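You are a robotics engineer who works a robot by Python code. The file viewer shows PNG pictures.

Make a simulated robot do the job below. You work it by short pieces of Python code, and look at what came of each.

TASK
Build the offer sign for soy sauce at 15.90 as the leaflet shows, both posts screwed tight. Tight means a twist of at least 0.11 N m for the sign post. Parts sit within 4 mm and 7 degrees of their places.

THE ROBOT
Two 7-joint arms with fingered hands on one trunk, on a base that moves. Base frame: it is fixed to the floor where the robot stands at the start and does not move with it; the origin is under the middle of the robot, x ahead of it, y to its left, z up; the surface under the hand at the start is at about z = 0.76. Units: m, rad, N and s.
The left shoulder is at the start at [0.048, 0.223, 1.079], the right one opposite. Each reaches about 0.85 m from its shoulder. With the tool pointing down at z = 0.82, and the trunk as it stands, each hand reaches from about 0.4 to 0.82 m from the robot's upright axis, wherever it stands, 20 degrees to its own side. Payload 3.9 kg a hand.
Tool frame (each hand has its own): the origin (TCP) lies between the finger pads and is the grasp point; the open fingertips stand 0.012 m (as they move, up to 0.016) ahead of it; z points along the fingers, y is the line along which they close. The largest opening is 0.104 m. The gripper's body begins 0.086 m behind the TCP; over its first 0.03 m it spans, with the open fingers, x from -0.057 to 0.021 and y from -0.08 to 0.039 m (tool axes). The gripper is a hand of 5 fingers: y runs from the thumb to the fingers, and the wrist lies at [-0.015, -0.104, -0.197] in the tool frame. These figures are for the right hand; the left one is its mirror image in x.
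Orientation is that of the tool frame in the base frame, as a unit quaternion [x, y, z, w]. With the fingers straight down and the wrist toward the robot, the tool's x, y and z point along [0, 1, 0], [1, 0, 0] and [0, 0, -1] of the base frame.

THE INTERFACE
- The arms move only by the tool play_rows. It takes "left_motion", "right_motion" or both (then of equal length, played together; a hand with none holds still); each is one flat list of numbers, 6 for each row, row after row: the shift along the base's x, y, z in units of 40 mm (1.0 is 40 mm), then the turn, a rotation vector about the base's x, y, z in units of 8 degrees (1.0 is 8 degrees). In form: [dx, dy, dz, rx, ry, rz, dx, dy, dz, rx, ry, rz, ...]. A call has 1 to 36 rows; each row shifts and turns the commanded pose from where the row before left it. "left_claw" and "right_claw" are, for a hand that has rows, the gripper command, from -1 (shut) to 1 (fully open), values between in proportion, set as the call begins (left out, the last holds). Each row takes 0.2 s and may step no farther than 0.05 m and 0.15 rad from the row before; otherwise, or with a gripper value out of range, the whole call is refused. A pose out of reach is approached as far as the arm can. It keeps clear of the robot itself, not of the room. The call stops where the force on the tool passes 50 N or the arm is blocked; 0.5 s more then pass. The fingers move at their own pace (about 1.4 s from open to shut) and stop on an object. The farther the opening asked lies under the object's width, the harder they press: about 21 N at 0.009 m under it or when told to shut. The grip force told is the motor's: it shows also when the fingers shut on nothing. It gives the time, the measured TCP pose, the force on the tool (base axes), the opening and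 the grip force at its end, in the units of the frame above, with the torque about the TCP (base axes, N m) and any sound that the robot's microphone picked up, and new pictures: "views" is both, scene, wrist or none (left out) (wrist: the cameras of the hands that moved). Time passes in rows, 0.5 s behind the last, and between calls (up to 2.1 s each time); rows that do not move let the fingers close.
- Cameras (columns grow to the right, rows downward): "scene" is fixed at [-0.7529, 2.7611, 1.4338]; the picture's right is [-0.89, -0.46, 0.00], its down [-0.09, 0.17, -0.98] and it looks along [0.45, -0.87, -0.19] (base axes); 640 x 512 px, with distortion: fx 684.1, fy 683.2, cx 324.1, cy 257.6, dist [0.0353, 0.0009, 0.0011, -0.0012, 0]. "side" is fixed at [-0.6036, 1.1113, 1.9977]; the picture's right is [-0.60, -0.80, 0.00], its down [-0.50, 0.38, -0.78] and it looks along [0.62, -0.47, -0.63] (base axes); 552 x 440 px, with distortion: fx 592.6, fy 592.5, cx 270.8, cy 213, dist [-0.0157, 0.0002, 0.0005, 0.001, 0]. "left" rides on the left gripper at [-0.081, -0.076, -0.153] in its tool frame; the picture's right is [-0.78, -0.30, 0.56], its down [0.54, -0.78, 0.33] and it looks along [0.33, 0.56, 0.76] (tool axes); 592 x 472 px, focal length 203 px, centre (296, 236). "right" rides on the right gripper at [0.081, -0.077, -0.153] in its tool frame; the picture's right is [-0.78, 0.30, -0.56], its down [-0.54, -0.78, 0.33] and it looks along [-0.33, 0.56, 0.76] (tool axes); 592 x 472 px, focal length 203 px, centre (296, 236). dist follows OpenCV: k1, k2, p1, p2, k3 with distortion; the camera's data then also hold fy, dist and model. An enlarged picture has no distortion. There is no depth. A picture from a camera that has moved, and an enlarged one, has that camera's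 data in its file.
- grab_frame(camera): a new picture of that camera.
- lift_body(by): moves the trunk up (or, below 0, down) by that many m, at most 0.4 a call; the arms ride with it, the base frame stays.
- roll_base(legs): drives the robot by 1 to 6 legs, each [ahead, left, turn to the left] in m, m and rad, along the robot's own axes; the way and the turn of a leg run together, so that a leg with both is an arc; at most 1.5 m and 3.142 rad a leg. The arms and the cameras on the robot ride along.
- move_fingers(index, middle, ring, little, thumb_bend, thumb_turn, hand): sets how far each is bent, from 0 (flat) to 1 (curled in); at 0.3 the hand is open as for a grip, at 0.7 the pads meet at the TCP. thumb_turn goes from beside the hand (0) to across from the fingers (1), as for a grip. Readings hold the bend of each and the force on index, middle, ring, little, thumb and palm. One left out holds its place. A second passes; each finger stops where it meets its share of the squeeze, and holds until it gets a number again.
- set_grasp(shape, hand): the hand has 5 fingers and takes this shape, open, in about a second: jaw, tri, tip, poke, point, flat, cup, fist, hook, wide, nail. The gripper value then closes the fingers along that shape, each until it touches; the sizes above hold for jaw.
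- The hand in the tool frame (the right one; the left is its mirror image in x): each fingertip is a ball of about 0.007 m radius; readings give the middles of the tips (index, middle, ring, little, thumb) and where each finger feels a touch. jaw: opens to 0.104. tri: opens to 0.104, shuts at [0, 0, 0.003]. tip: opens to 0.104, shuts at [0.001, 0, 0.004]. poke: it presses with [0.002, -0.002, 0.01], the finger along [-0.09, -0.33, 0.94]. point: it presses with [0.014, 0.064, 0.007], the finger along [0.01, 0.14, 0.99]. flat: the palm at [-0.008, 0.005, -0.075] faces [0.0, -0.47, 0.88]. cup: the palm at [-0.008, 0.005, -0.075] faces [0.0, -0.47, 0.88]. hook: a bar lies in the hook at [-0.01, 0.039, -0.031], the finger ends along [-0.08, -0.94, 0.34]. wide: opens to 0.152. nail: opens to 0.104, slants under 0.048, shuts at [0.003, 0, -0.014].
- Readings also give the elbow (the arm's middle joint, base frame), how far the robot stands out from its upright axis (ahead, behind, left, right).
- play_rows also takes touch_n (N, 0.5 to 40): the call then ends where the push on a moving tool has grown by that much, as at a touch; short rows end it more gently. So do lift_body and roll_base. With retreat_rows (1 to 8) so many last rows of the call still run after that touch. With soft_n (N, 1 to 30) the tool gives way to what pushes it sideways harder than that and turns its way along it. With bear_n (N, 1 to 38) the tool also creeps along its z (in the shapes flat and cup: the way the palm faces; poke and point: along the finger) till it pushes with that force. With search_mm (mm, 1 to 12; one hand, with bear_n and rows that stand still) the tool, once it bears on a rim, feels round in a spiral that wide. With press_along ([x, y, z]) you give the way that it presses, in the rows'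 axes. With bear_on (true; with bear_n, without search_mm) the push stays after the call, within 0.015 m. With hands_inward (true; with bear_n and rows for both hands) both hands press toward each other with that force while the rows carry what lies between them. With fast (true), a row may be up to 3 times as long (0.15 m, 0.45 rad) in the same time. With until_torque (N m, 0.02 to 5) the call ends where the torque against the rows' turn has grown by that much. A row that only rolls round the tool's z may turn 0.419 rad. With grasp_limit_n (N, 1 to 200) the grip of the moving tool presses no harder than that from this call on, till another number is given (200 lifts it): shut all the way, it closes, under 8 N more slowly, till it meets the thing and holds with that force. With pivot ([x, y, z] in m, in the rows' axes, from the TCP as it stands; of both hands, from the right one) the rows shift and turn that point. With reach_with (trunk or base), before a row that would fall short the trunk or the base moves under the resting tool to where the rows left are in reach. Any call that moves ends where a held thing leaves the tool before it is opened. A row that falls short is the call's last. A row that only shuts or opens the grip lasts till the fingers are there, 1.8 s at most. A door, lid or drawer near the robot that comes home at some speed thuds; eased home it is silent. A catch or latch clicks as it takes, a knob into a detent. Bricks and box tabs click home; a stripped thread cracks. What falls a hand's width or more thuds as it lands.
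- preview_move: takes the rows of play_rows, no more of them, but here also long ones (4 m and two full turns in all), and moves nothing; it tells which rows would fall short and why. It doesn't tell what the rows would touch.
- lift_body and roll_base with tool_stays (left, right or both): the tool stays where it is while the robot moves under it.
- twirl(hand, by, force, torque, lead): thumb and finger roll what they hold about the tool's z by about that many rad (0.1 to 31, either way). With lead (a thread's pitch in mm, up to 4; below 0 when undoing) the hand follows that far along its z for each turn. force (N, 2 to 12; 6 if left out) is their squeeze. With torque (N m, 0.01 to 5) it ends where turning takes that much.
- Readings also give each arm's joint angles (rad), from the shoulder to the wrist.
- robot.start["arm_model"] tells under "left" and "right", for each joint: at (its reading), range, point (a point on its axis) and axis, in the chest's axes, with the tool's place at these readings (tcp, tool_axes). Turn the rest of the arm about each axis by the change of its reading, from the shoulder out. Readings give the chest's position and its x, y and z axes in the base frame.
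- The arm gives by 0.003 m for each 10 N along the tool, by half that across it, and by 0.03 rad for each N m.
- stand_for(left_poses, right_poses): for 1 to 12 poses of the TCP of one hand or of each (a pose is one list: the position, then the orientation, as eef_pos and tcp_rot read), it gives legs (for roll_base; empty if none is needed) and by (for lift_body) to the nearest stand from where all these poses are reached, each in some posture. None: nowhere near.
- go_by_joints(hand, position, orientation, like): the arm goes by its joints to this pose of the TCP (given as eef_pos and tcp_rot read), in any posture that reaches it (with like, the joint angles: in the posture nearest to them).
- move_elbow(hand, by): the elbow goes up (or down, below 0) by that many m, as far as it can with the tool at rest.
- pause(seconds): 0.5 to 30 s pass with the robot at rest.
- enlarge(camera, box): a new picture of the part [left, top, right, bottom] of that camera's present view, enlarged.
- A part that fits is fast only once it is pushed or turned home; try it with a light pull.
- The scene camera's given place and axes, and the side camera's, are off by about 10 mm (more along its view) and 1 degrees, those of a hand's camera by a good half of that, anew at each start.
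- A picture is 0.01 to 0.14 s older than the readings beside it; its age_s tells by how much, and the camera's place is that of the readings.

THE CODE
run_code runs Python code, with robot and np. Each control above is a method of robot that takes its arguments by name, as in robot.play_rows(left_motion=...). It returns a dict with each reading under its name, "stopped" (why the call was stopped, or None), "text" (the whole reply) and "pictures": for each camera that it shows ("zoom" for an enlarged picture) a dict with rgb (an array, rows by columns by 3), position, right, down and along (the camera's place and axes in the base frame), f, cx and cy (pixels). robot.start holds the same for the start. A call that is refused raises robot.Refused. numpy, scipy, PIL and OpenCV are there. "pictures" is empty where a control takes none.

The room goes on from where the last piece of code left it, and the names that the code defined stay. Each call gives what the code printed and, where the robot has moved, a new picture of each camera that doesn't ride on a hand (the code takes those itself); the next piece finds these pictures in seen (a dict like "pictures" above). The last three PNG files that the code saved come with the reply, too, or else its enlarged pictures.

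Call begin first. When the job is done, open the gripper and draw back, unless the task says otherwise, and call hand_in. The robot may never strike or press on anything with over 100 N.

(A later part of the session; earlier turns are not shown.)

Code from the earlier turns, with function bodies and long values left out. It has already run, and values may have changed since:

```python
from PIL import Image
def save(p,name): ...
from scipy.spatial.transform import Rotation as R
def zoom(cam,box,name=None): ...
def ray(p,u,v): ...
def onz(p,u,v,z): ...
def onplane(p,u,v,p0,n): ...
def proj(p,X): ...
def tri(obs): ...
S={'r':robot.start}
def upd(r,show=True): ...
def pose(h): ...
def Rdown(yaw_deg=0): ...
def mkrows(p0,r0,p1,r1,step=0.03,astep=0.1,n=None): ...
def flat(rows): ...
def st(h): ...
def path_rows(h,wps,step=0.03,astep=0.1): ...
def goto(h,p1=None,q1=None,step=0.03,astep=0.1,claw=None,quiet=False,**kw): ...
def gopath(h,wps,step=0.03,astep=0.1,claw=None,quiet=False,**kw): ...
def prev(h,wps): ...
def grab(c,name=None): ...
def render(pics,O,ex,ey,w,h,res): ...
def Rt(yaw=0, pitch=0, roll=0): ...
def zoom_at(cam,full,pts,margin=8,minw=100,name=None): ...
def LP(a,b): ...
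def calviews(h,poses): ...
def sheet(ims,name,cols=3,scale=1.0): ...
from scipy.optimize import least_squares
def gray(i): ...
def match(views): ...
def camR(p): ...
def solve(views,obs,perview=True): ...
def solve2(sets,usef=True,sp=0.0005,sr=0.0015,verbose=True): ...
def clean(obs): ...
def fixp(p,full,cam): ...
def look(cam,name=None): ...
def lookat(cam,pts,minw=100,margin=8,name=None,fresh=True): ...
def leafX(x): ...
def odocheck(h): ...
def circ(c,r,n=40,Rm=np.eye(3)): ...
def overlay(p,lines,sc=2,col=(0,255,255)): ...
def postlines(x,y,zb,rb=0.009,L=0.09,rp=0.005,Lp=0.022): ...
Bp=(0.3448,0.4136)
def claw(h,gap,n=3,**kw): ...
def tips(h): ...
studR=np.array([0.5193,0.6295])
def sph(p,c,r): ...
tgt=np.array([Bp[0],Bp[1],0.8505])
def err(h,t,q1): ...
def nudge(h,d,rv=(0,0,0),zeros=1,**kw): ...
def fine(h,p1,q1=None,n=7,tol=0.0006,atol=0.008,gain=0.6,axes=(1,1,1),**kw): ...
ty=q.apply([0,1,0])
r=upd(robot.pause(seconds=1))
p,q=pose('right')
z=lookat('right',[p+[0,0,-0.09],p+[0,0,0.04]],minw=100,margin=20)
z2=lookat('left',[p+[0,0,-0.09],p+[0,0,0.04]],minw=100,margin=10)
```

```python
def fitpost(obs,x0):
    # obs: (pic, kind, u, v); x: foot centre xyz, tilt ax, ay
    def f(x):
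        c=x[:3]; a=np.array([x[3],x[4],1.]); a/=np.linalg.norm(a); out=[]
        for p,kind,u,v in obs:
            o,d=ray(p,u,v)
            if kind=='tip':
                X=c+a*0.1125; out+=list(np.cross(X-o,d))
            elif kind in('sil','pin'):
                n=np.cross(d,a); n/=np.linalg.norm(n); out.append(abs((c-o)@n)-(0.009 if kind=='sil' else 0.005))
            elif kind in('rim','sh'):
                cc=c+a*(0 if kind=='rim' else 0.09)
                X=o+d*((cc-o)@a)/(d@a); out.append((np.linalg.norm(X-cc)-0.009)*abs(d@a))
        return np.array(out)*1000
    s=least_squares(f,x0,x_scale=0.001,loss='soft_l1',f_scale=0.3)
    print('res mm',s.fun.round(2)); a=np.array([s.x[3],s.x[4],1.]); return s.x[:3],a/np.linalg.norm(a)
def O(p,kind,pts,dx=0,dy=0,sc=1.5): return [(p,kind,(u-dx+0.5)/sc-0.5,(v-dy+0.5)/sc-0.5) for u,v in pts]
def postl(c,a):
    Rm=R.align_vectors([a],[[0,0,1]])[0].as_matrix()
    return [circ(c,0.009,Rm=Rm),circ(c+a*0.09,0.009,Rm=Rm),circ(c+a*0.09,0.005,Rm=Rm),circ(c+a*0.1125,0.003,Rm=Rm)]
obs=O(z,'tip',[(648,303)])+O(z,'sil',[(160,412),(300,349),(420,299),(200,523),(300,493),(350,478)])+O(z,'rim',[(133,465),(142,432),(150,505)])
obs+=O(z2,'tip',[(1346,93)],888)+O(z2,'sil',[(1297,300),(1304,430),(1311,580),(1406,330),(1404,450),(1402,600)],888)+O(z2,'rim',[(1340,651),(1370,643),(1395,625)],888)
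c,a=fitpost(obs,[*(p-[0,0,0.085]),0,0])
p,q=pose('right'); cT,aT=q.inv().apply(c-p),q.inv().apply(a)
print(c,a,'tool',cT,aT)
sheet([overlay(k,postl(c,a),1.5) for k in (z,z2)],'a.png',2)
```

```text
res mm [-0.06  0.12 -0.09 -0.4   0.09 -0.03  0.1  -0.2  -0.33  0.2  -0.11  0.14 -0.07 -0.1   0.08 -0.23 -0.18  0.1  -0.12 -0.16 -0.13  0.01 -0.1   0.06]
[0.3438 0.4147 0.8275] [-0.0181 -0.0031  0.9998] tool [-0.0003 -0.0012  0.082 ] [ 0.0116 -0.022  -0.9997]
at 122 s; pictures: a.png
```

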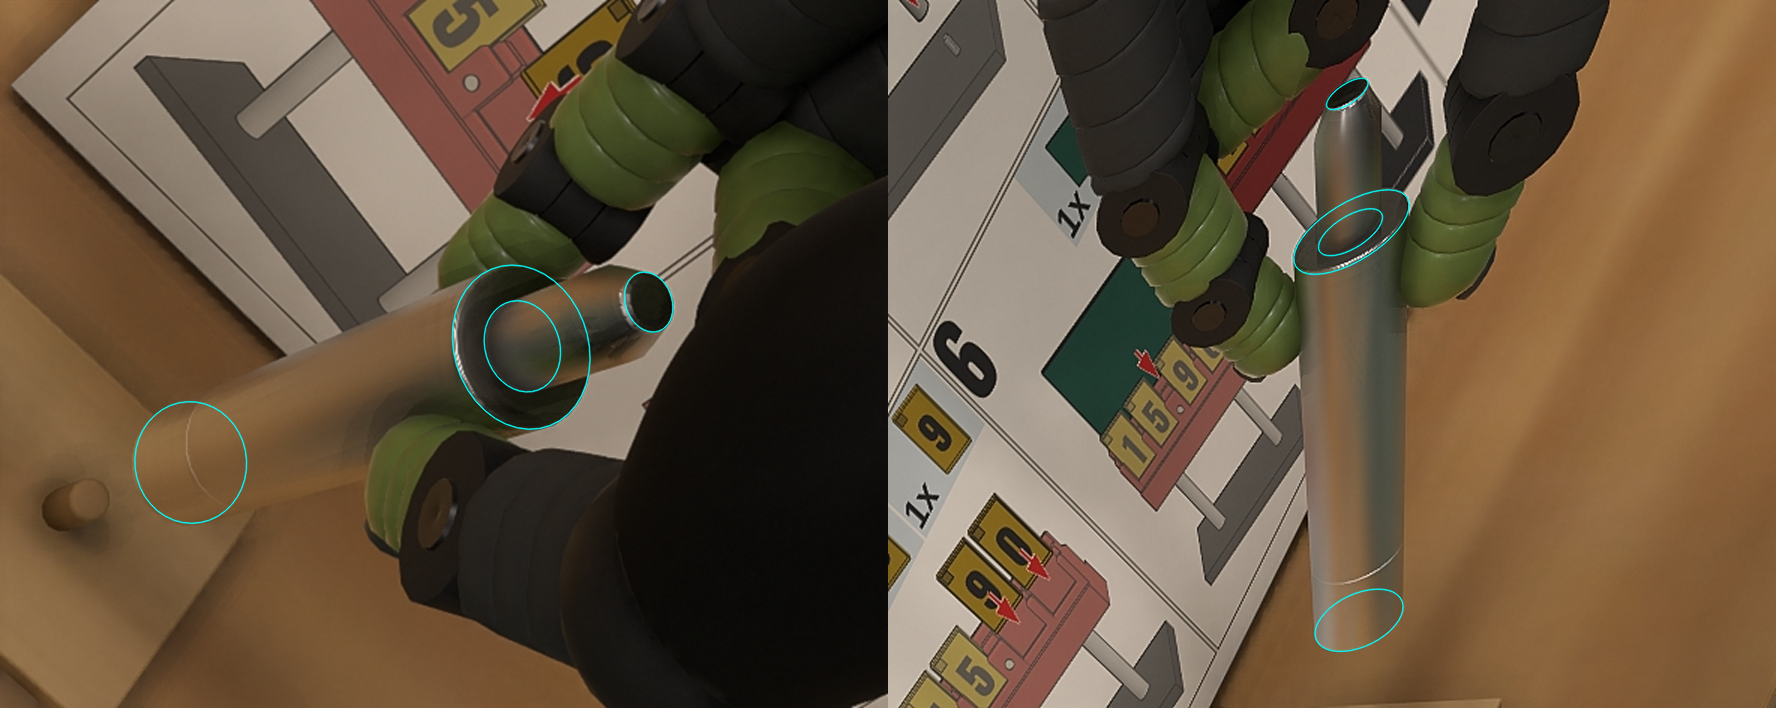

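```python
r=upd(robot.set_grasp(shape='poke',hand='left')); print(r['left_fingertips'])
hp=np.array([0.503,0.803])
wp=[([*hp,0.90],Rt(-35)),([*hp,0.80],Rt(-35))]
r=prev('left',wp)
gopath('left',wp,step=0.02)
z2=look('left','a.png')
```

```text
[[-0.0026, 0.0019, 0.0032], [0.0094, -0.0038, -0.0421], [0.0249, -0.0068, -0.0521], [0.0378, -0.0087, -0.0563], [-0.011, 0.0009, -0.0384]]
every row is in reach
left fingertips at the last pose, as now bent (base frame): [[0.503, 0.799, 0.797], [0.504, 0.811, 0.842], [0.511, 0.826, 0.852], [0.517, 0.838, 0.857], [0.497, 0.793, 0.838]]
left pos [0.5011 0.8022 0.7983] z [ 0.  0. -1.] y [ 0.819 -0.573  0.   ] F [-0.2, 0.1, -0.4] M [0.02, -0.01, 0.01] gap 0.0001 gf 0.1 ff [0.1, 0.0, 0.0, 0.0, 0.0, 0.1]
at 128 s; pictures: scene, side, a.png
```

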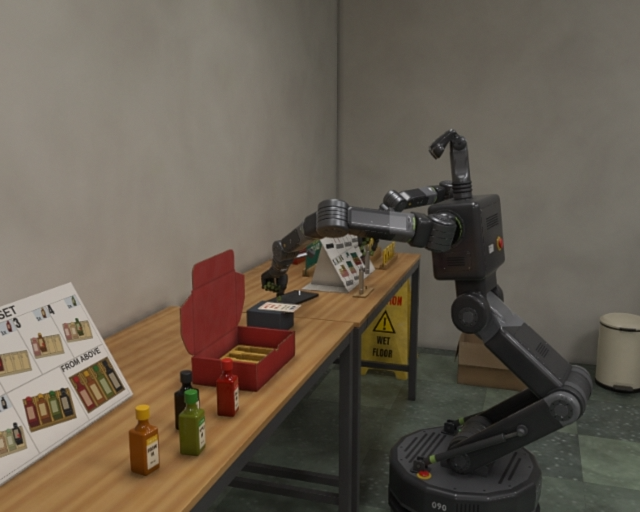

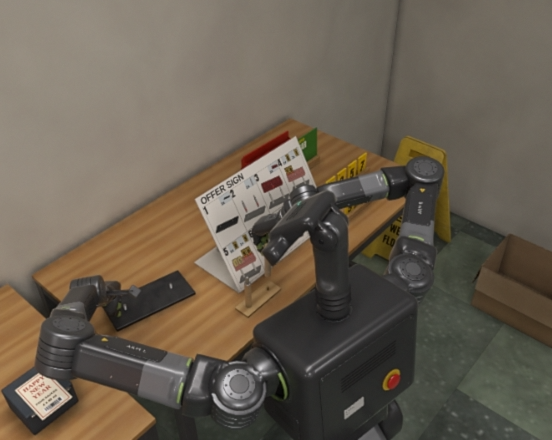

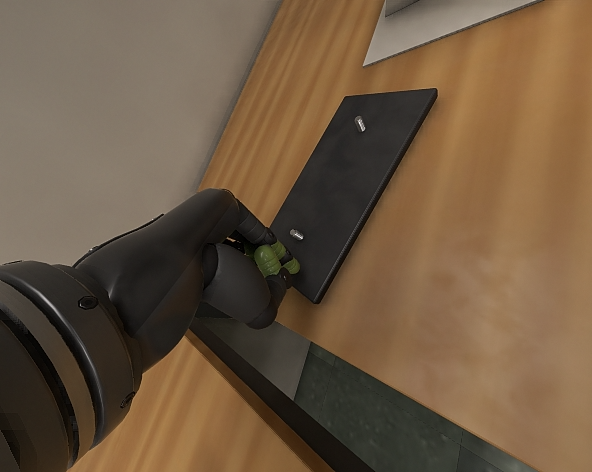

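```python
r=goto('left',[*hp,0.775],None,step=0.004,touch_n=2)
r=upd(robot.play_rows(left_motion=[0.]*6*5,bear_n=7,press_along=[0,0,-1],bear_on=True)); st('left')
def upright(q,aT):
    return R.align_vectors([[0,0,1]],[q.apply(aT)])[0]*q
qP=upright(Rt(25),aT)
def tcp_for_foot(xy,zf): return np.array([xy[0],xy[1],zf])-qP.apply(cT)
wp=[([0.34,0.415,1.0],qP),([0.34,0.60,1.0],qP),([0.45,0.63,0.98],qP),(tcp_for_foot(studR,0.85),qP),(tcp_for_foot(studR,0.795),qP)]
r=prev('right',wp)
if 'every row' in r['text']:
    gopath('right',wp[:-1],step=0.02)
    goto('right',*wp[-1],step=0.008,touch_n=3)
    st('left')
    p,q=pose('right')
    z=lookat('right',[p+[0,0,-0.105],p+[0,0,0.04]],minw=100,margin=20)
    z2=lookat('left',[p+[0,0,-0.105],p+[0,0,0.04]],minw=100,margin=10)
    c,a=p+q.apply(cT),q.apply(aT); print(c,a)
    sl=[circ([*studR,k],0.004) for k in (0.772,0.788)]
    sheet([overlay(k,postl(c,a)+sl,1.5) for k in (z,z2)],'a.png',2)
```

```text
STOPPED: stopped in row 6 (left hand): the force on the tool changed by as much as was asked; the commanded pose now lies on the row's line, as far along as the tool got
left pos [0.5034 0.8025 0.7855] z [ 0.001 -0.002 -1.   ] y [ 0.819 -0.573  0.002] F [0.6, 0.6, 3.3] M [0.0, 0.0, -0.01] gap 0.0001 gf 0.0 ff [2.1, 0.0, 0.0, 0.0, 0.2, 0.1]
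left pos [0.5043 0.8015 0.7844] z [ 0.004 -0.003 -1.   ] y [ 0.819 -0.573  0.004] F [1.9, 0.8, 7.1] M [-0.04, 0.02, 0.01] gap 0.0001 gf 0.1 ff [7.3, 0.0, 0.0, 0.1, 0.1, 0.0]
every row is in reach
right fingertips at the last pose, as now bent (base frame): [[0.531, 0.635, 0.874], [0.526, 0.62, 0.937], [0.531, 0.605, 0.943], [0.534, 0.593, 0.947], [0.507, 0.622, 0.875]]
right pos [0.5235 0.6302 0.9331] z [-0.021  0.001 -1.   ] y [ 0.905  0.425 -0.018] F [-0.1, -0.4, -0.6] M [0.01, 0.03, 0.02] gap 0.0102 gf 11.9 ff [11.1, 0.1, 0.0, 0.1, 11.0, 0.0]
right pos [0.5213 0.6279 0.877 ] z [-0.025 -0.003 -1.   ] y [ 0.908  0.419 -0.024] F [-0.8, -0.2, -1.3] M [0.01, 0.02, -0.01] gap 0.0102 gf 11.7 ff [11.1, 0.0, 0.1, 0.0, 11.1, 0.0]
left pos [0.5038 0.8014 0.7805] z [ 0.002 -0.004 -1.   ] y [ 0.818 -0.575  0.004] F [0.0, -1.4, 6.8] M [-0.01, 0.04, 0.0] gap 0.0001 gf 0.0 ff [6.8, 0.0, 0.0, 0.0, 0.0, 0.0]
[0.5183 0.6269 0.7951] [0.0006 0.004  1.    ]
at 141 s; pictures: scene, side, a.png
```

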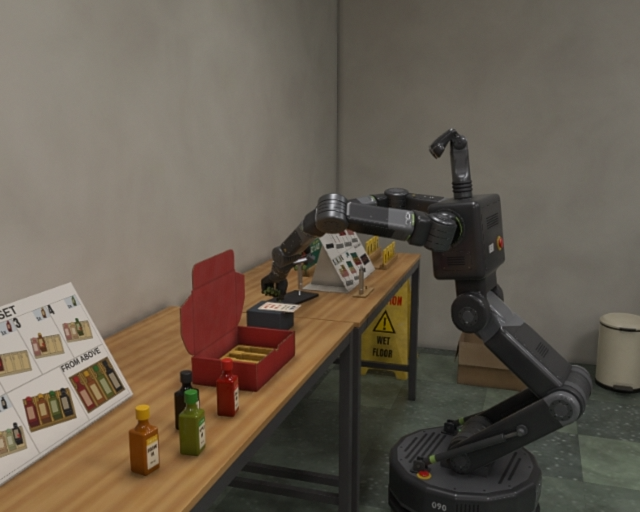

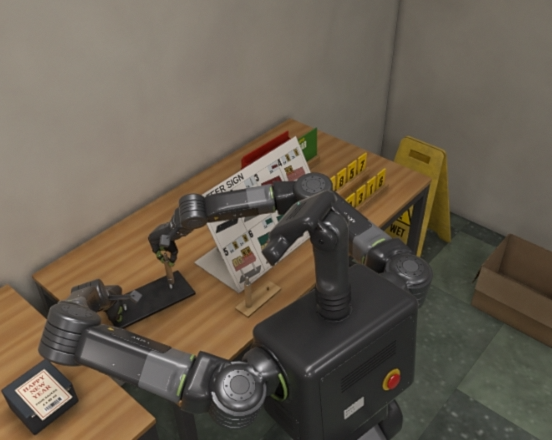

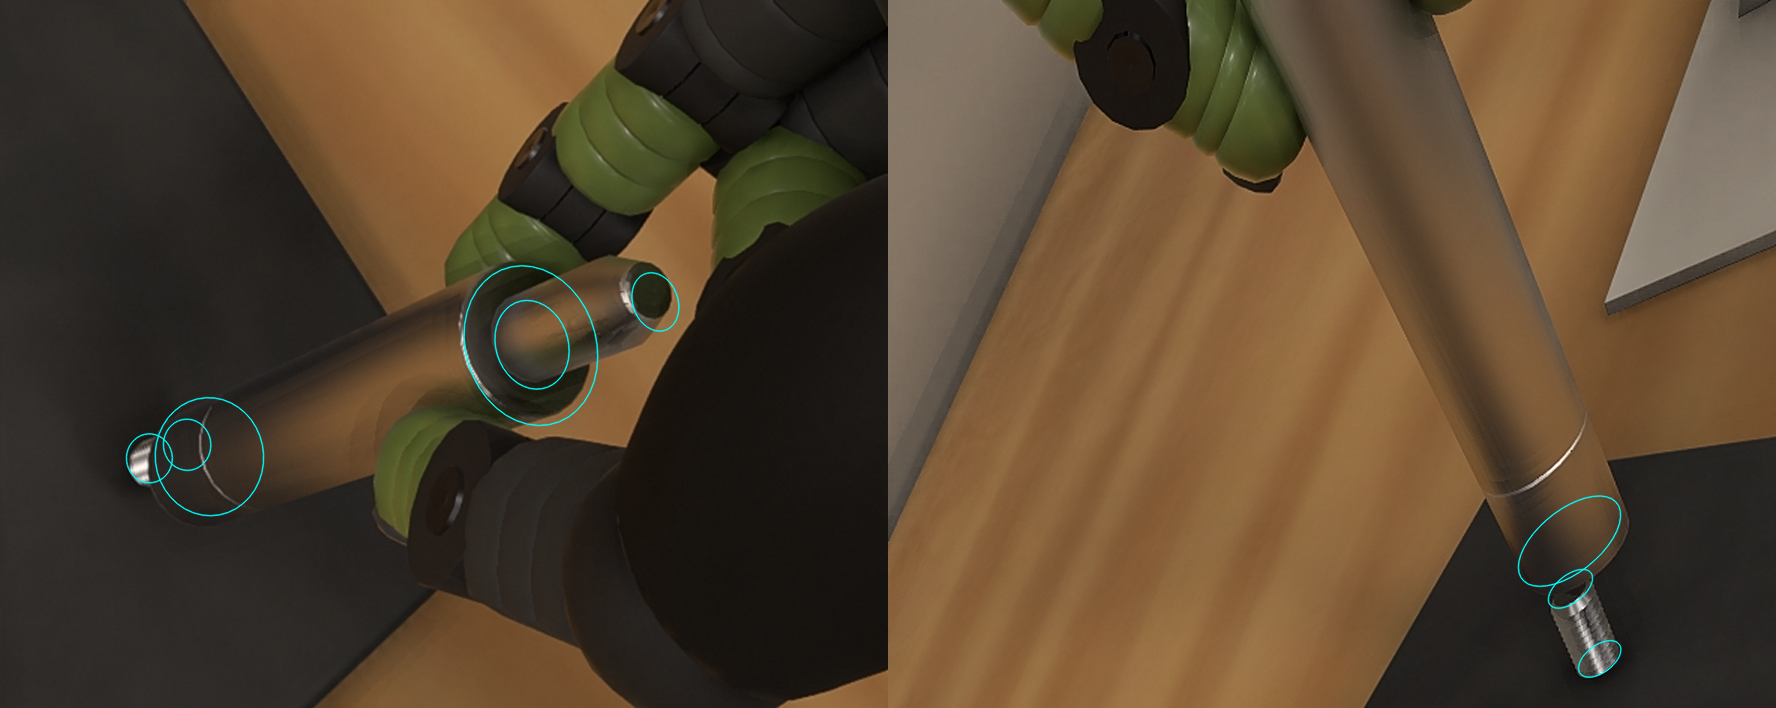

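```python
print(S['r']['right_fingertips'],S['r'].get('right_touch'))
obs=O(z,'tip',[(648,291)])+O(z,'sil',[(230,388),(300,352),(420,298),(230,520),(300,496),(360,478)])+O(z,'rim',[(170,515),(200,526)])+O(z,'sh',[(460,325),(472,375),(497,406)])
obs+=O(z2,'sil',[(1310,140),(1400,325),(1487,500),(1440,45),(1510,225),(1590,425)],888)+O(z2,'rim',[(1628,520),(1618,555),(1595,578),(1550,593)],888)
c,a=fitpost(obs,[*c,0,0])
p,q=pose('right'); cT,aT=q.inv().apply(c-p),q.inv().apply(a)
print(c,a,'tool',cT,aT)
def bright(im,g=0.6): return (255*(im/255.)**g).astype(np.uint8)
def ov(k,L,sc=1.5,g=0.6): 
    kk=dict(k); kk['rgb']=bright(k['rgb'],g); return overlay(kk,L,sc)
sheet([ov(k,postl(c,a)+sl) for k in (z,z2)],'a.png',2)
```

```text
[[0.0013, 0.0108, 0.0049], [-0.0092, -0.0025, -0.059], [-0.0247, -0.0039, -0.0653], [-0.0373, -0.0057, -0.0698], [0.0005, -0.0172, 0.0035]] [[0.0012, 0.0057, 0.0045], None, None, None, [0.0002, -0.0116, 0.0029]]
res mm [-0.15  0.04 -0.13  0.14  0.52  0.2   0.24  0.07  0.27  0.47  0.29 -0.07  0.05  0.26 -0.1   0.13  0.14 -0.15 -0.33 -0.28 -0.13 -0.02 -0.07 -0.44]
[0.518  0.6258 0.7917] [0.0279 0.0177 0.9995] tool [-0.0012 -0.0018  0.0854] [ 0.0126  0.0085 -0.9999]
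at 141 s; pictures: a.png
```

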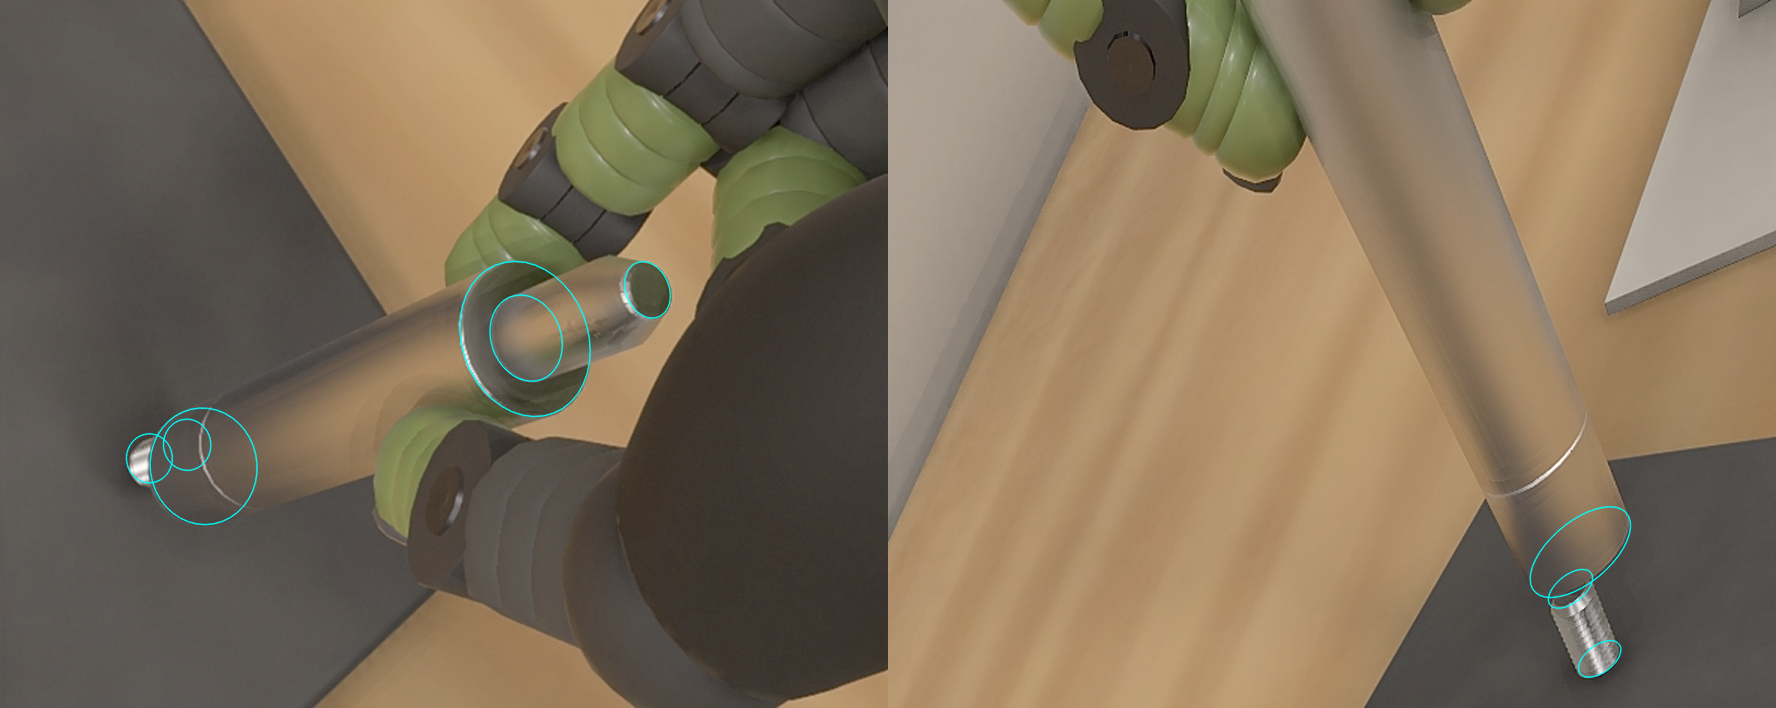

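```python
qP=upright(q,aT)
t=tcp_for_foot(studR,0.792)
goto('right',t,qP,step=0.005,astep=0.02)
fine('right',t,qP,n=4)
p,q=pose('right')
z=lookat('right',[p+[0,0,-0.105],p+[0,0,0.04]],minw=100,margin=20)
z2=lookat('left',[p+[0,0,-0.105],p+[0,0,0.04]],minw=100,margin=10)
c,a=p+q.apply(cT),q.apply(aT); print(c,a)
sheet([ov(k,postl(c,a)+sl) for k in (z,z2)],'a.png',2)
```

```text
right pos [0.5197 0.6325 0.8771] z [ 0.005  0.018 -1.   ] y [0.907 0.421 0.012] F [-0.1, -0.4, -0.6] M [0.0, -0.01, 0.0] gap 0.0102 gf 12.0 ff [11.1, 0.0, 0.0, 0.1, 11.1, 0.0]
fine 3 (array([0.8, 1. , 0.6]), array([-1.6,  1.1, -0.2]))
[0.52   0.6303 0.7926] [0.0011 0.0016 1.    ]
at 144 s; pictures: scene, side, a.png
```

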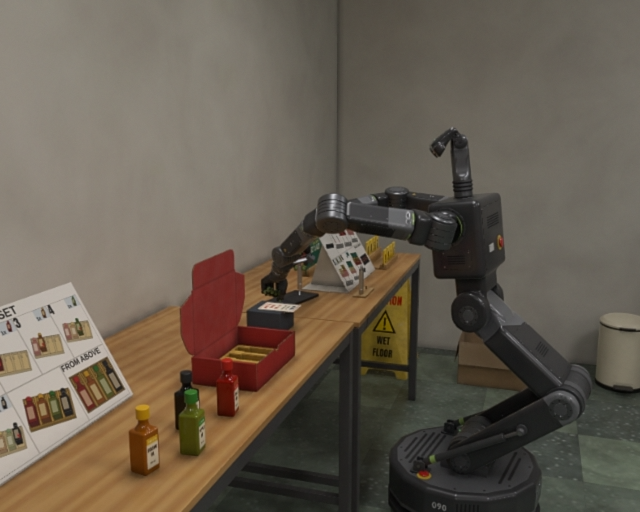

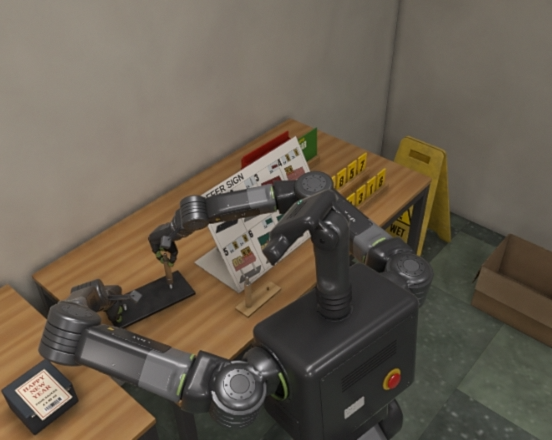

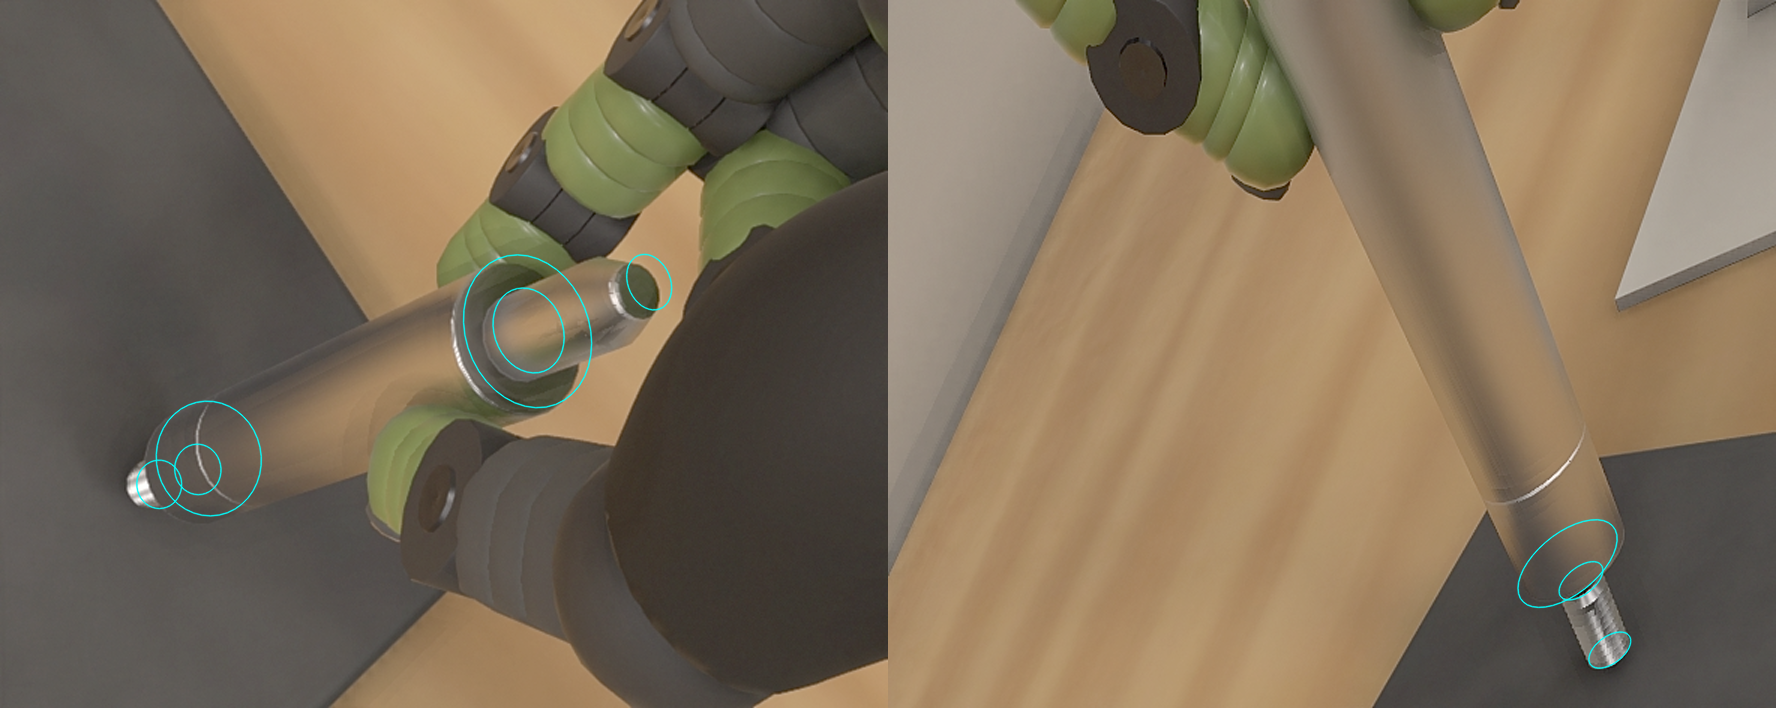

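```python
p,q=pose('right')
r=goto('right',p+[-0.0003,-0.0005,-0.018],None,step=0.002,touch_n=3)
p,q=pose('right'); c,a=p+q.apply(cT),q.apply(aT); print(c,a)
z=lookat('right',[p+[0,0,-0.105],p+[0,0,0.04]],minw=100,margin=20)
z2=lookat('left',[p+[0,0,-0.105],p+[0,0,0.04]],minw=100,margin=10)
sheet([ov(k,postl(c,a)+sl) for k in (z,z2)],'a.png',2)
```

```text
STOPPED: stopped in row 10 (right hand): the force on the tool changed by as much as was asked; the commanded pose now lies on the row's line, as far along as the tool got
right pos [0.5208 0.6309 0.8596] z [-0.     0.014 -1.   ] y [0.909 0.417 0.006] F [0.4, 0.3, 0.7] M [-0.01, -0.06, -0.03] gap 0.01 gf 12.5 ff [11.9, 0.0, 0.0, 0.1, 11.2, 0.0]
[0.5196 0.6302 0.7742] [0.0028 0.0006 1.    ]
at 147 s; pictures: scene, side, a.png
```

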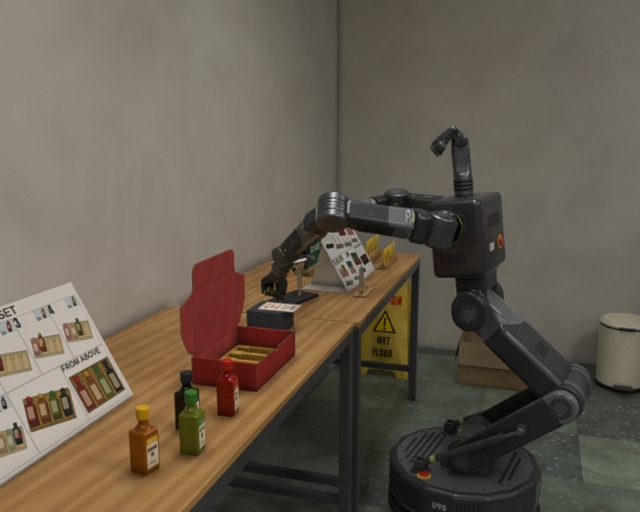

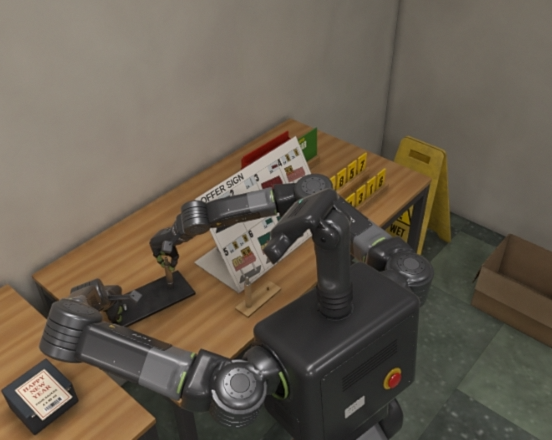

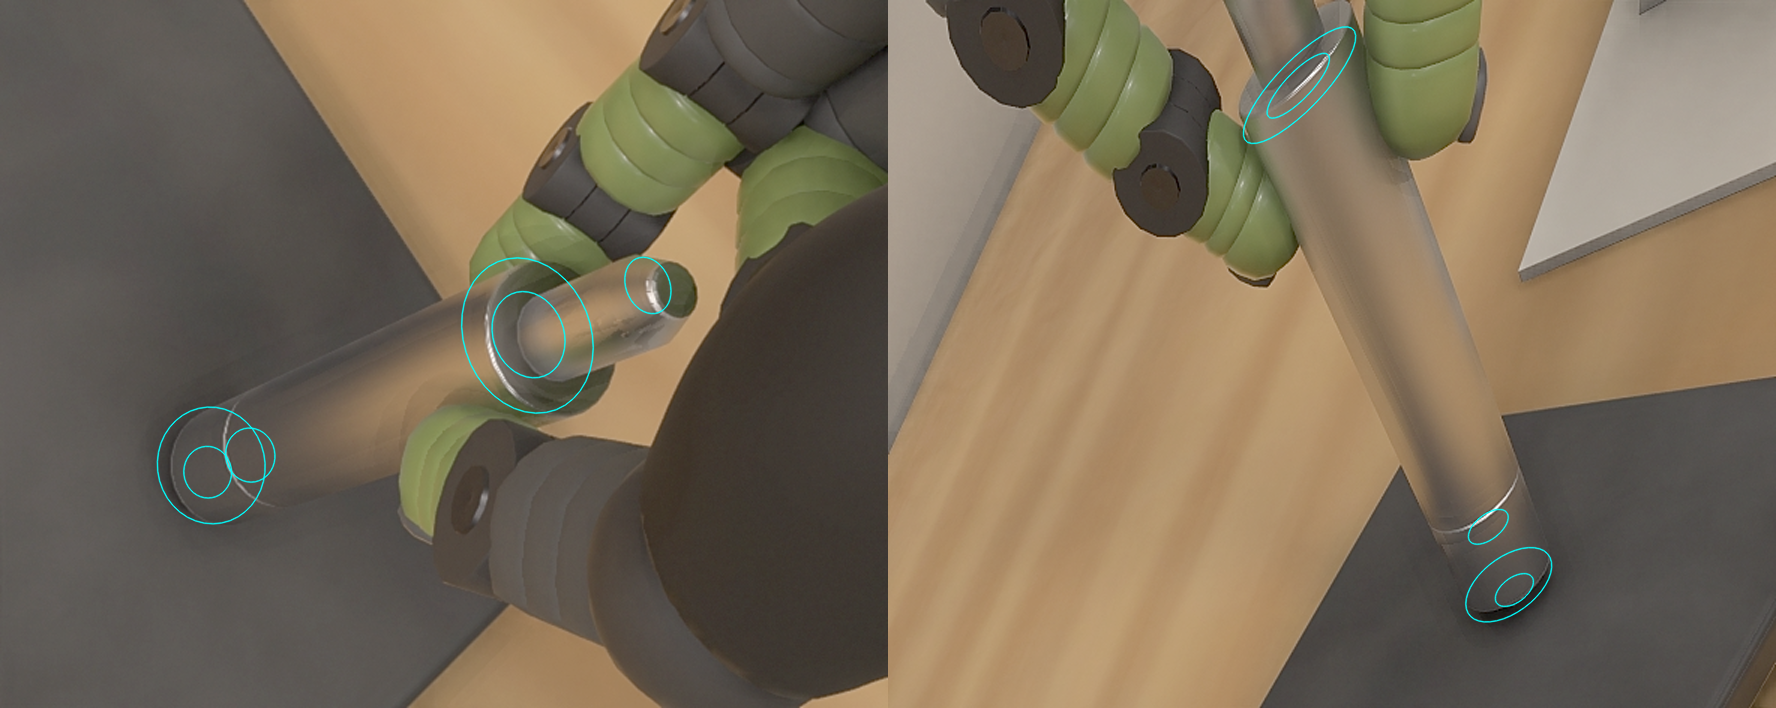

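```python
r=robot.grab_frame(camera='right'); print(r.keys()); print(r['text'])
r=upd(robot.pause(seconds=0.5)); st('right'); st('left')
claw('right',0.03,n=3)
t=np.array([*studR,0.860])
goto('right',t,Rt(25),step=0.003,astep=0.02); fine('right',t,Rt(25),n=5)
upd(robot.pause(seconds=0.5))
p,q=pose('right')
z=lookat('right',[p+[0,0,-0.105],p+[0,0,0.04]],minw=100,margin=20)
z2=lookat('left',[p+[0,0,-0.105],p+[0,0,0.04]],minw=100,margin=10)
c,a=np.array([*studR,0.777]),np.array([0,0,1.])
sheet([ov(k,postl(c,a)) for k in (z,z2)],'a.png',2)
```

```text
dict_keys(['stopped', 'text', 'taken', 'pictures'])
taken
right pos [0.5208 0.631  0.8596] z [-0.     0.014 -1.   ] y [0.909 0.417 0.006] F [1.4, -0.3, -1.4] M [-0.02, 0.03, -0.01] gap 0.01 gf 12.1 ff [11.6, 0.0, 0.1, 0.1, 11.2, 0.0]
left pos [0.5035 0.802  0.7814] z [-0.001 -0.003 -1.   ] y [ 0.818 -0.575  0.001] F [-0.5, 0.8, 7.2] M [-0.01, 0.05, 0.0] gap 0.0001 gf 0.2 ff [6.8, 0.0, 0.0, 0.0, 0.0, 0.0]
right pos [0.5212 0.6306 0.8597] z [-0.     0.014 -1.   ] y [0.909 0.417 0.006] F [-0.3, -0.4, -0.2] M [-0.03, 0.03, -0.02] gap 0.0304 gf 0.0 ff [0.0, 0.0, 0.1, 0.0, 0.0, 0.0]
right pos [0.5203 0.6292 0.8617] z [ 0.001 -0.006 -1.   ] y [ 0.905  0.425 -0.001] F [-0.5, 1.2, -0.8] M [0.02, 0.02, 0.02] gap 0.0304 gf 0.0 ff [0.1, 0.1, 0.0, 0.0, 0.0, 0.0]
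fine 4 (array([-0.4, -0.7, -1. ]), array([-3.4,  2.1,  2.8]))
at 154 s; pictures: scene, side, a.png
```

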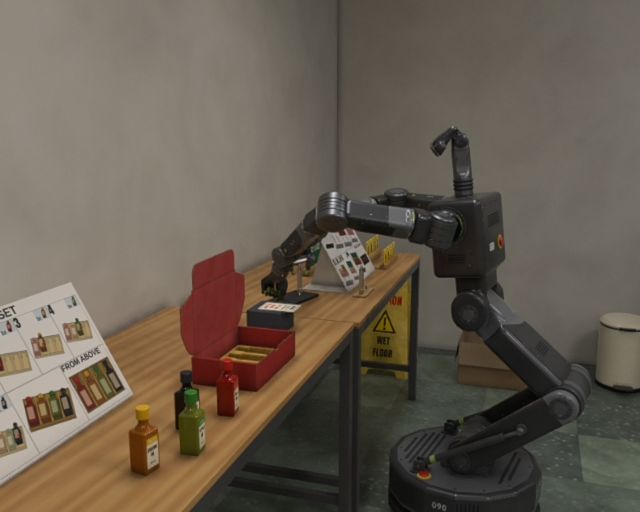

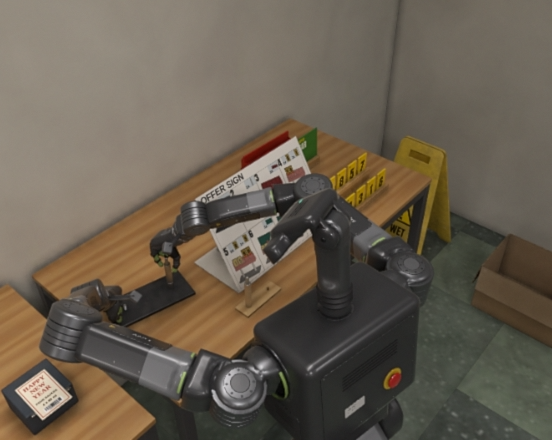

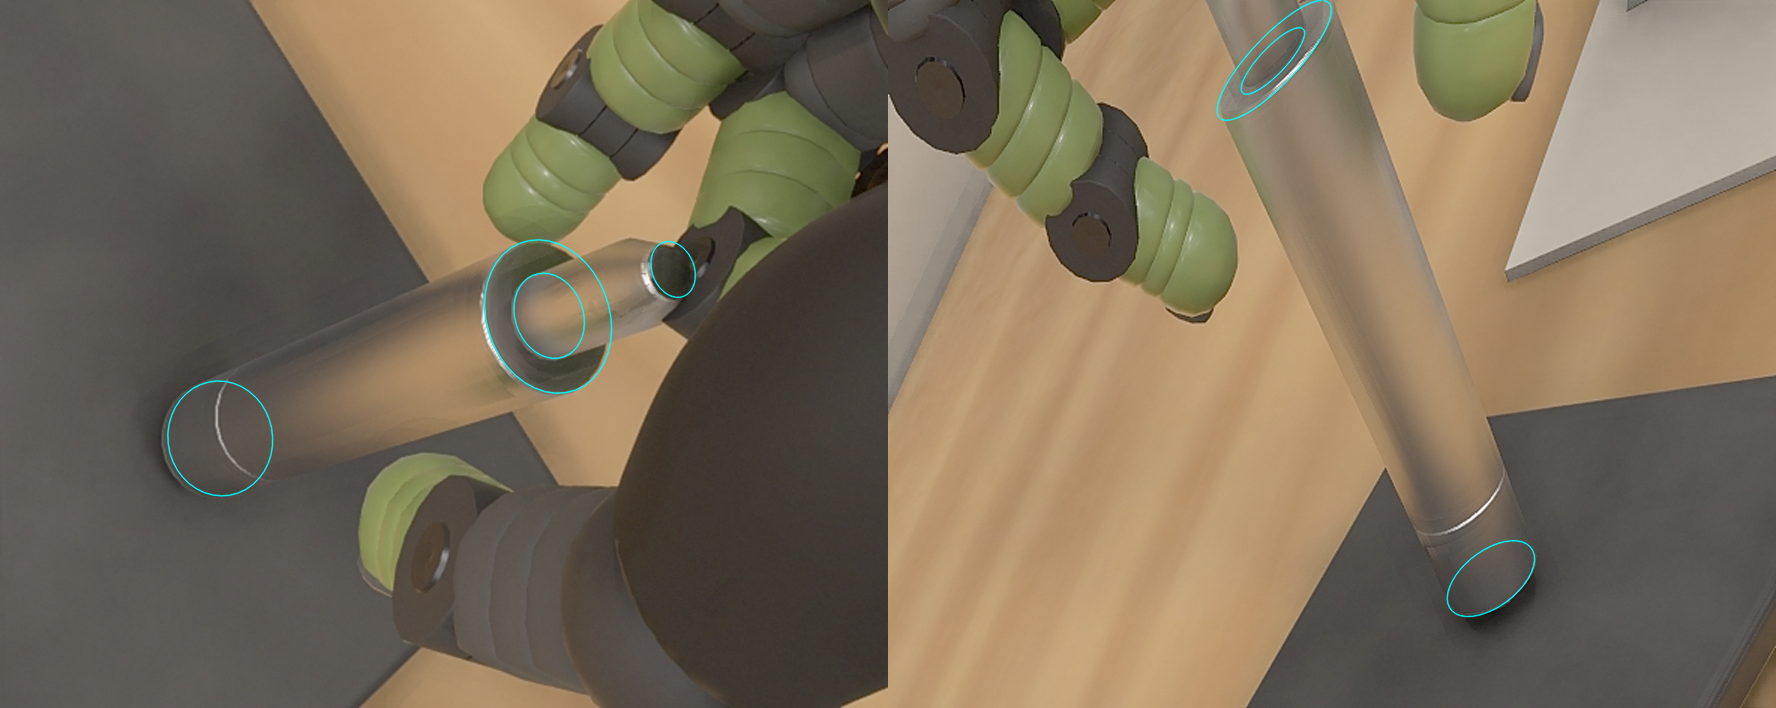

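```python
def footz(cam,xy,name=None):
    return lookat(cam,[[xy[0],xy[1],0.765],[xy[0],xy[1],0.80]],minw=70,margin=5,name=name)
f0=footz('left',studR)
r=upd(robot.twirl(hand='right',by=6.3,force=6,torque=0.15,lead=1.25)); print(r['text'])
upd(robot.pause(seconds=0.5))
f1=footz('left',studR)
rings=lambda xy:[circ([*xy,k],0.009) for k in (0.772,0.7765)]
sheet([ov(k,rings(studR)) for k in (f0,f1)],'a.png',2)
```

```text
time_s: 175.1
left_eef_pos: [0.5043, 0.803, 0.7813]
left_tcp_rot: [0.888, 0.461, -0.001, 0.0]
left_contact_force: [-1.2, 1.7, 6.3]
left_mean force: [-1.81, 0.38, 7.46]
left_still pressing with: 7
left_moment: [-0.01, 0.06, 0.0]
left_finger_gap: 0.0001
left_finger_force: 0.1
left_shape: poke
left_bend: [0.75, 0.93, 0.95, 0.96, 1.0, 1.0]
left_finger forces: [6.7, 0.1, 0.0, 0.1, 0.1, 0.0]
left_fingertips: [[-0.0039, -0.0095, -0.0022], [0.009, -0.004, -0.0477], [0.0246, -0.0073, -0.0548], [0.0369, -0.0095, -0.0614], [-0.006, -0.0028, -0.0414]]
left_touch: [[-0.0067, -0.0077, 0.0067], -, -, -, -]
left_joint angles: [-1.168, 2.512, 0.689, 1.374, 2.253, -0.318, -0.335]
left_elbow: [0.1932, 0.976, 1.1474]
right_eef_pos: [0.518, 0.6312, 0.8576]
right_tcp_rot: [0.536, 0.844, -0.003, 0.001]
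right_contact_force: [-0.2, -1.1, 1.7]
right_mean force: [1.83, -1.15, 0.69]
right_moment: [0.05, 0.04, 0.01]
right_finger_gap: 0.017
right_finger_force: 0.0
right_shape: tip
right_bend: [0.61, 0.93, 0.95, 0.96, 0.66, 1.0]
right_finger forces: [0.1, 1.9, 0.0, 0.0, 0.1, 0.0]
right_fingertips: [[0.0073, 0.0166, 0.0052], [-0.0091, -0.0022, -0.0474], [-0.0255, -0.0075, -0.0552], [-0.0373, -0.008, -0.0616], [-0.0063, -0.0178, 0.0033]]
right_touch: [-, [-0.0035, 0.0008, -0.0288], -, -, -]
right_joint angles: [1.747, 0.134, -1.77, 1.187, -1.899, 0.913, -2.347]
right_elbow: [0.2614, 0.3232, 1.1002]
trunk travel left (down, up): [-0.205, 0.187]
robot x, y, heading: [-0.111, 0.5668, 0.015]
stands out: [0.682, 0.411, 0.486, 0.319]
chest position: [-0.1054, 0.5675, 1.0911]
chest axes: [[0.9924, 0.0101, -0.1225], [-0.0103, 0.9999, -0.0009], [0.1225, 0.0021, 0.9925]]
fingers rolled: 6.283
strokes: 9
at 176 s; pictures: scene, side, a.png
```

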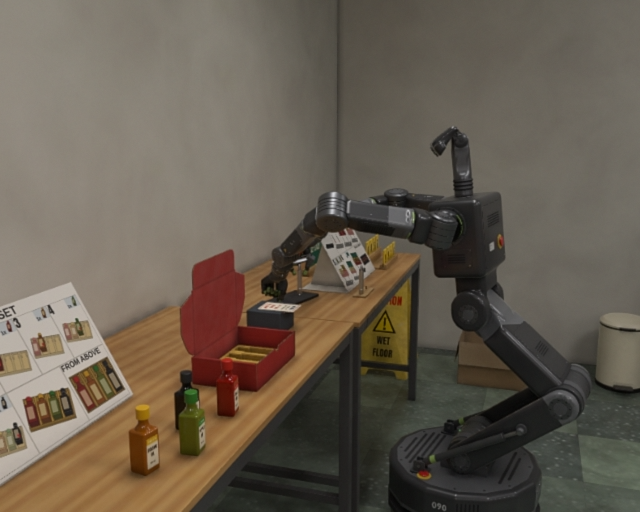

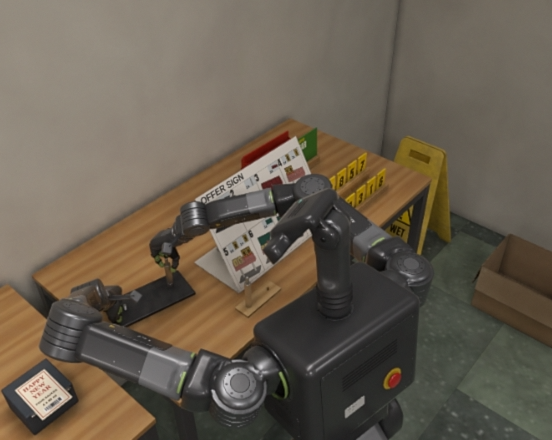

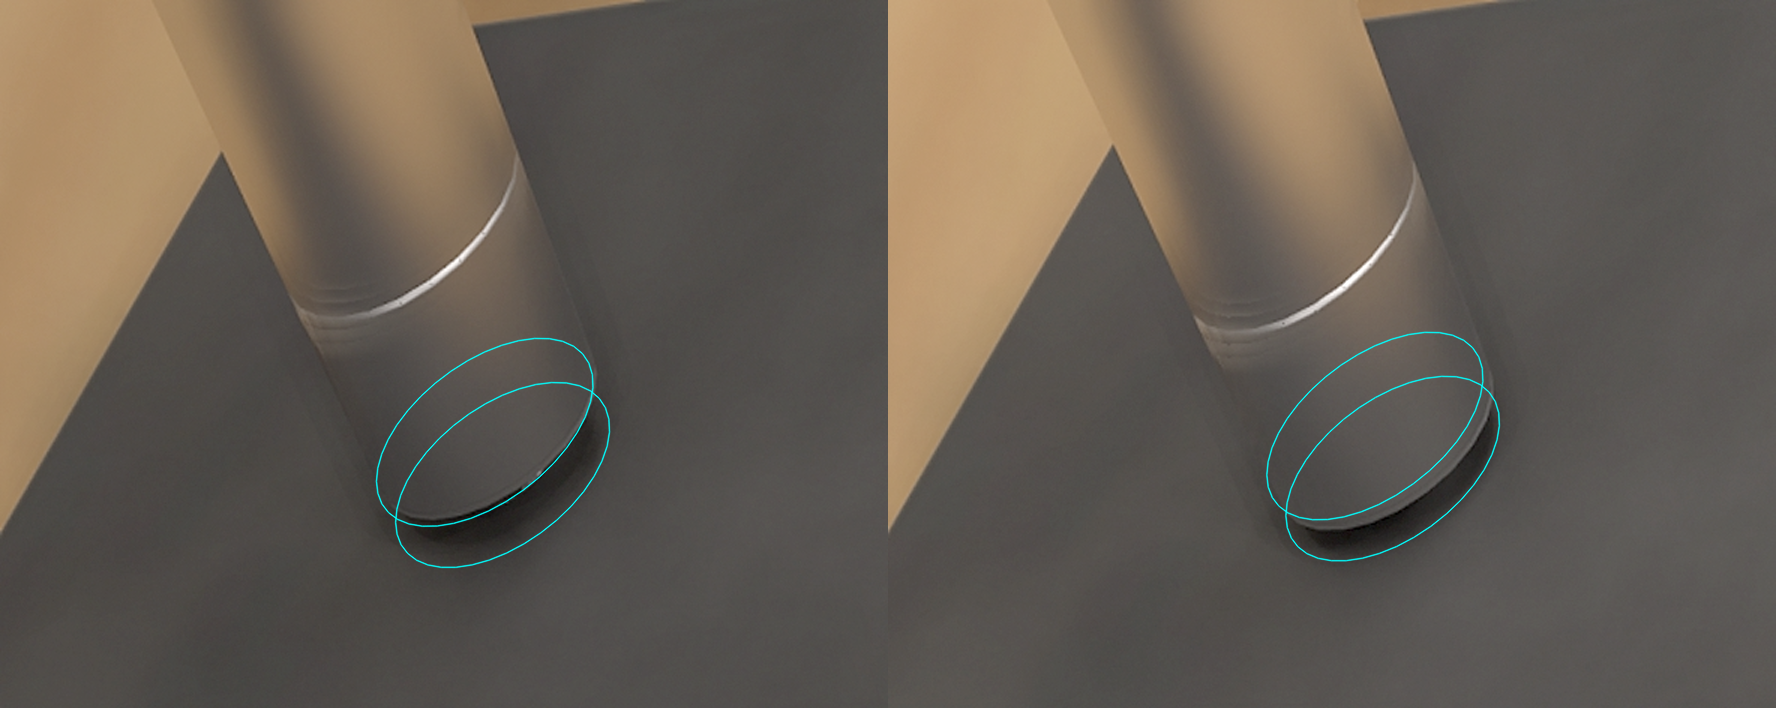

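```python
fine('right',[*studR,0.860],Rt(25),n=3)
r=upd(robot.twirl(hand='right',by=16,force=6,torque=0.15,lead=1.5)); print(r['text'][r['text'].find('right_eef_pos'):])
upd(robot.pause(seconds=0.5))
f2=footz('left',studR)
sheet([ov(k,rings(studR)) for k in (f1,f2)],'a.png',2)
```

```text
fine 2 (array([-0.5, -0.2,  0.4]), array([-4.4,  0.5,  2.8]))
right_eef_pos: [0.509, 0.6263, 0.8557]
right_tcp_rot: [0.889, 0.459, -0.002, 0.002]
right_contact_force: [0.4, -1.1, -0.4]
right_mean force: [-0.38, -0.83, -0.18]
right_moment: [0.02, 0.01, 0.01]
right_finger_gap: 0.0204
right_finger_force: 0.0
right_shape: tip
right_bend: [0.61, 0.94, 0.96, 0.96, 0.62, 1.0]
right_finger forces: [0.5, 0.0, 0.0, 0.0, 0.0, 0.0]
right_fingertips: [[-0.0006, 0.0185, 0.0041], [-0.0079, -0.0044, -0.0484], [-0.0255, -0.0075, -0.0552], [-0.0373, -0.008, -0.0616], [-0.0005, -0.0176, 0.0031]]
right_touch: [[0.0045, 0.0126, 0.0041], -, -, -, -]
right_joint angles: [1.744, -0.176, -1.857, 0.906, -1.984, 1.482, -1.37]
right_elbow: [0.2502, 0.4246, 1.1071]
trunk travel left (down, up): [-0.211, 0.181]
robot x, y, heading: [-0.111, 0.5668, 0.015]
stands out: [0.673, 0.408, 0.474, 0.285]
chest position: [-0.1078, 0.5677, 1.0984]
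chest axes: [[0.9934, 0.0101, -0.1143], [-0.0103, 0.9999, -0.0014], [0.1143, 0.0026, 0.9934]]
fingers rolled: 15.638
strokes: 19
at 242 s; pictures: scene, side, a.png
```

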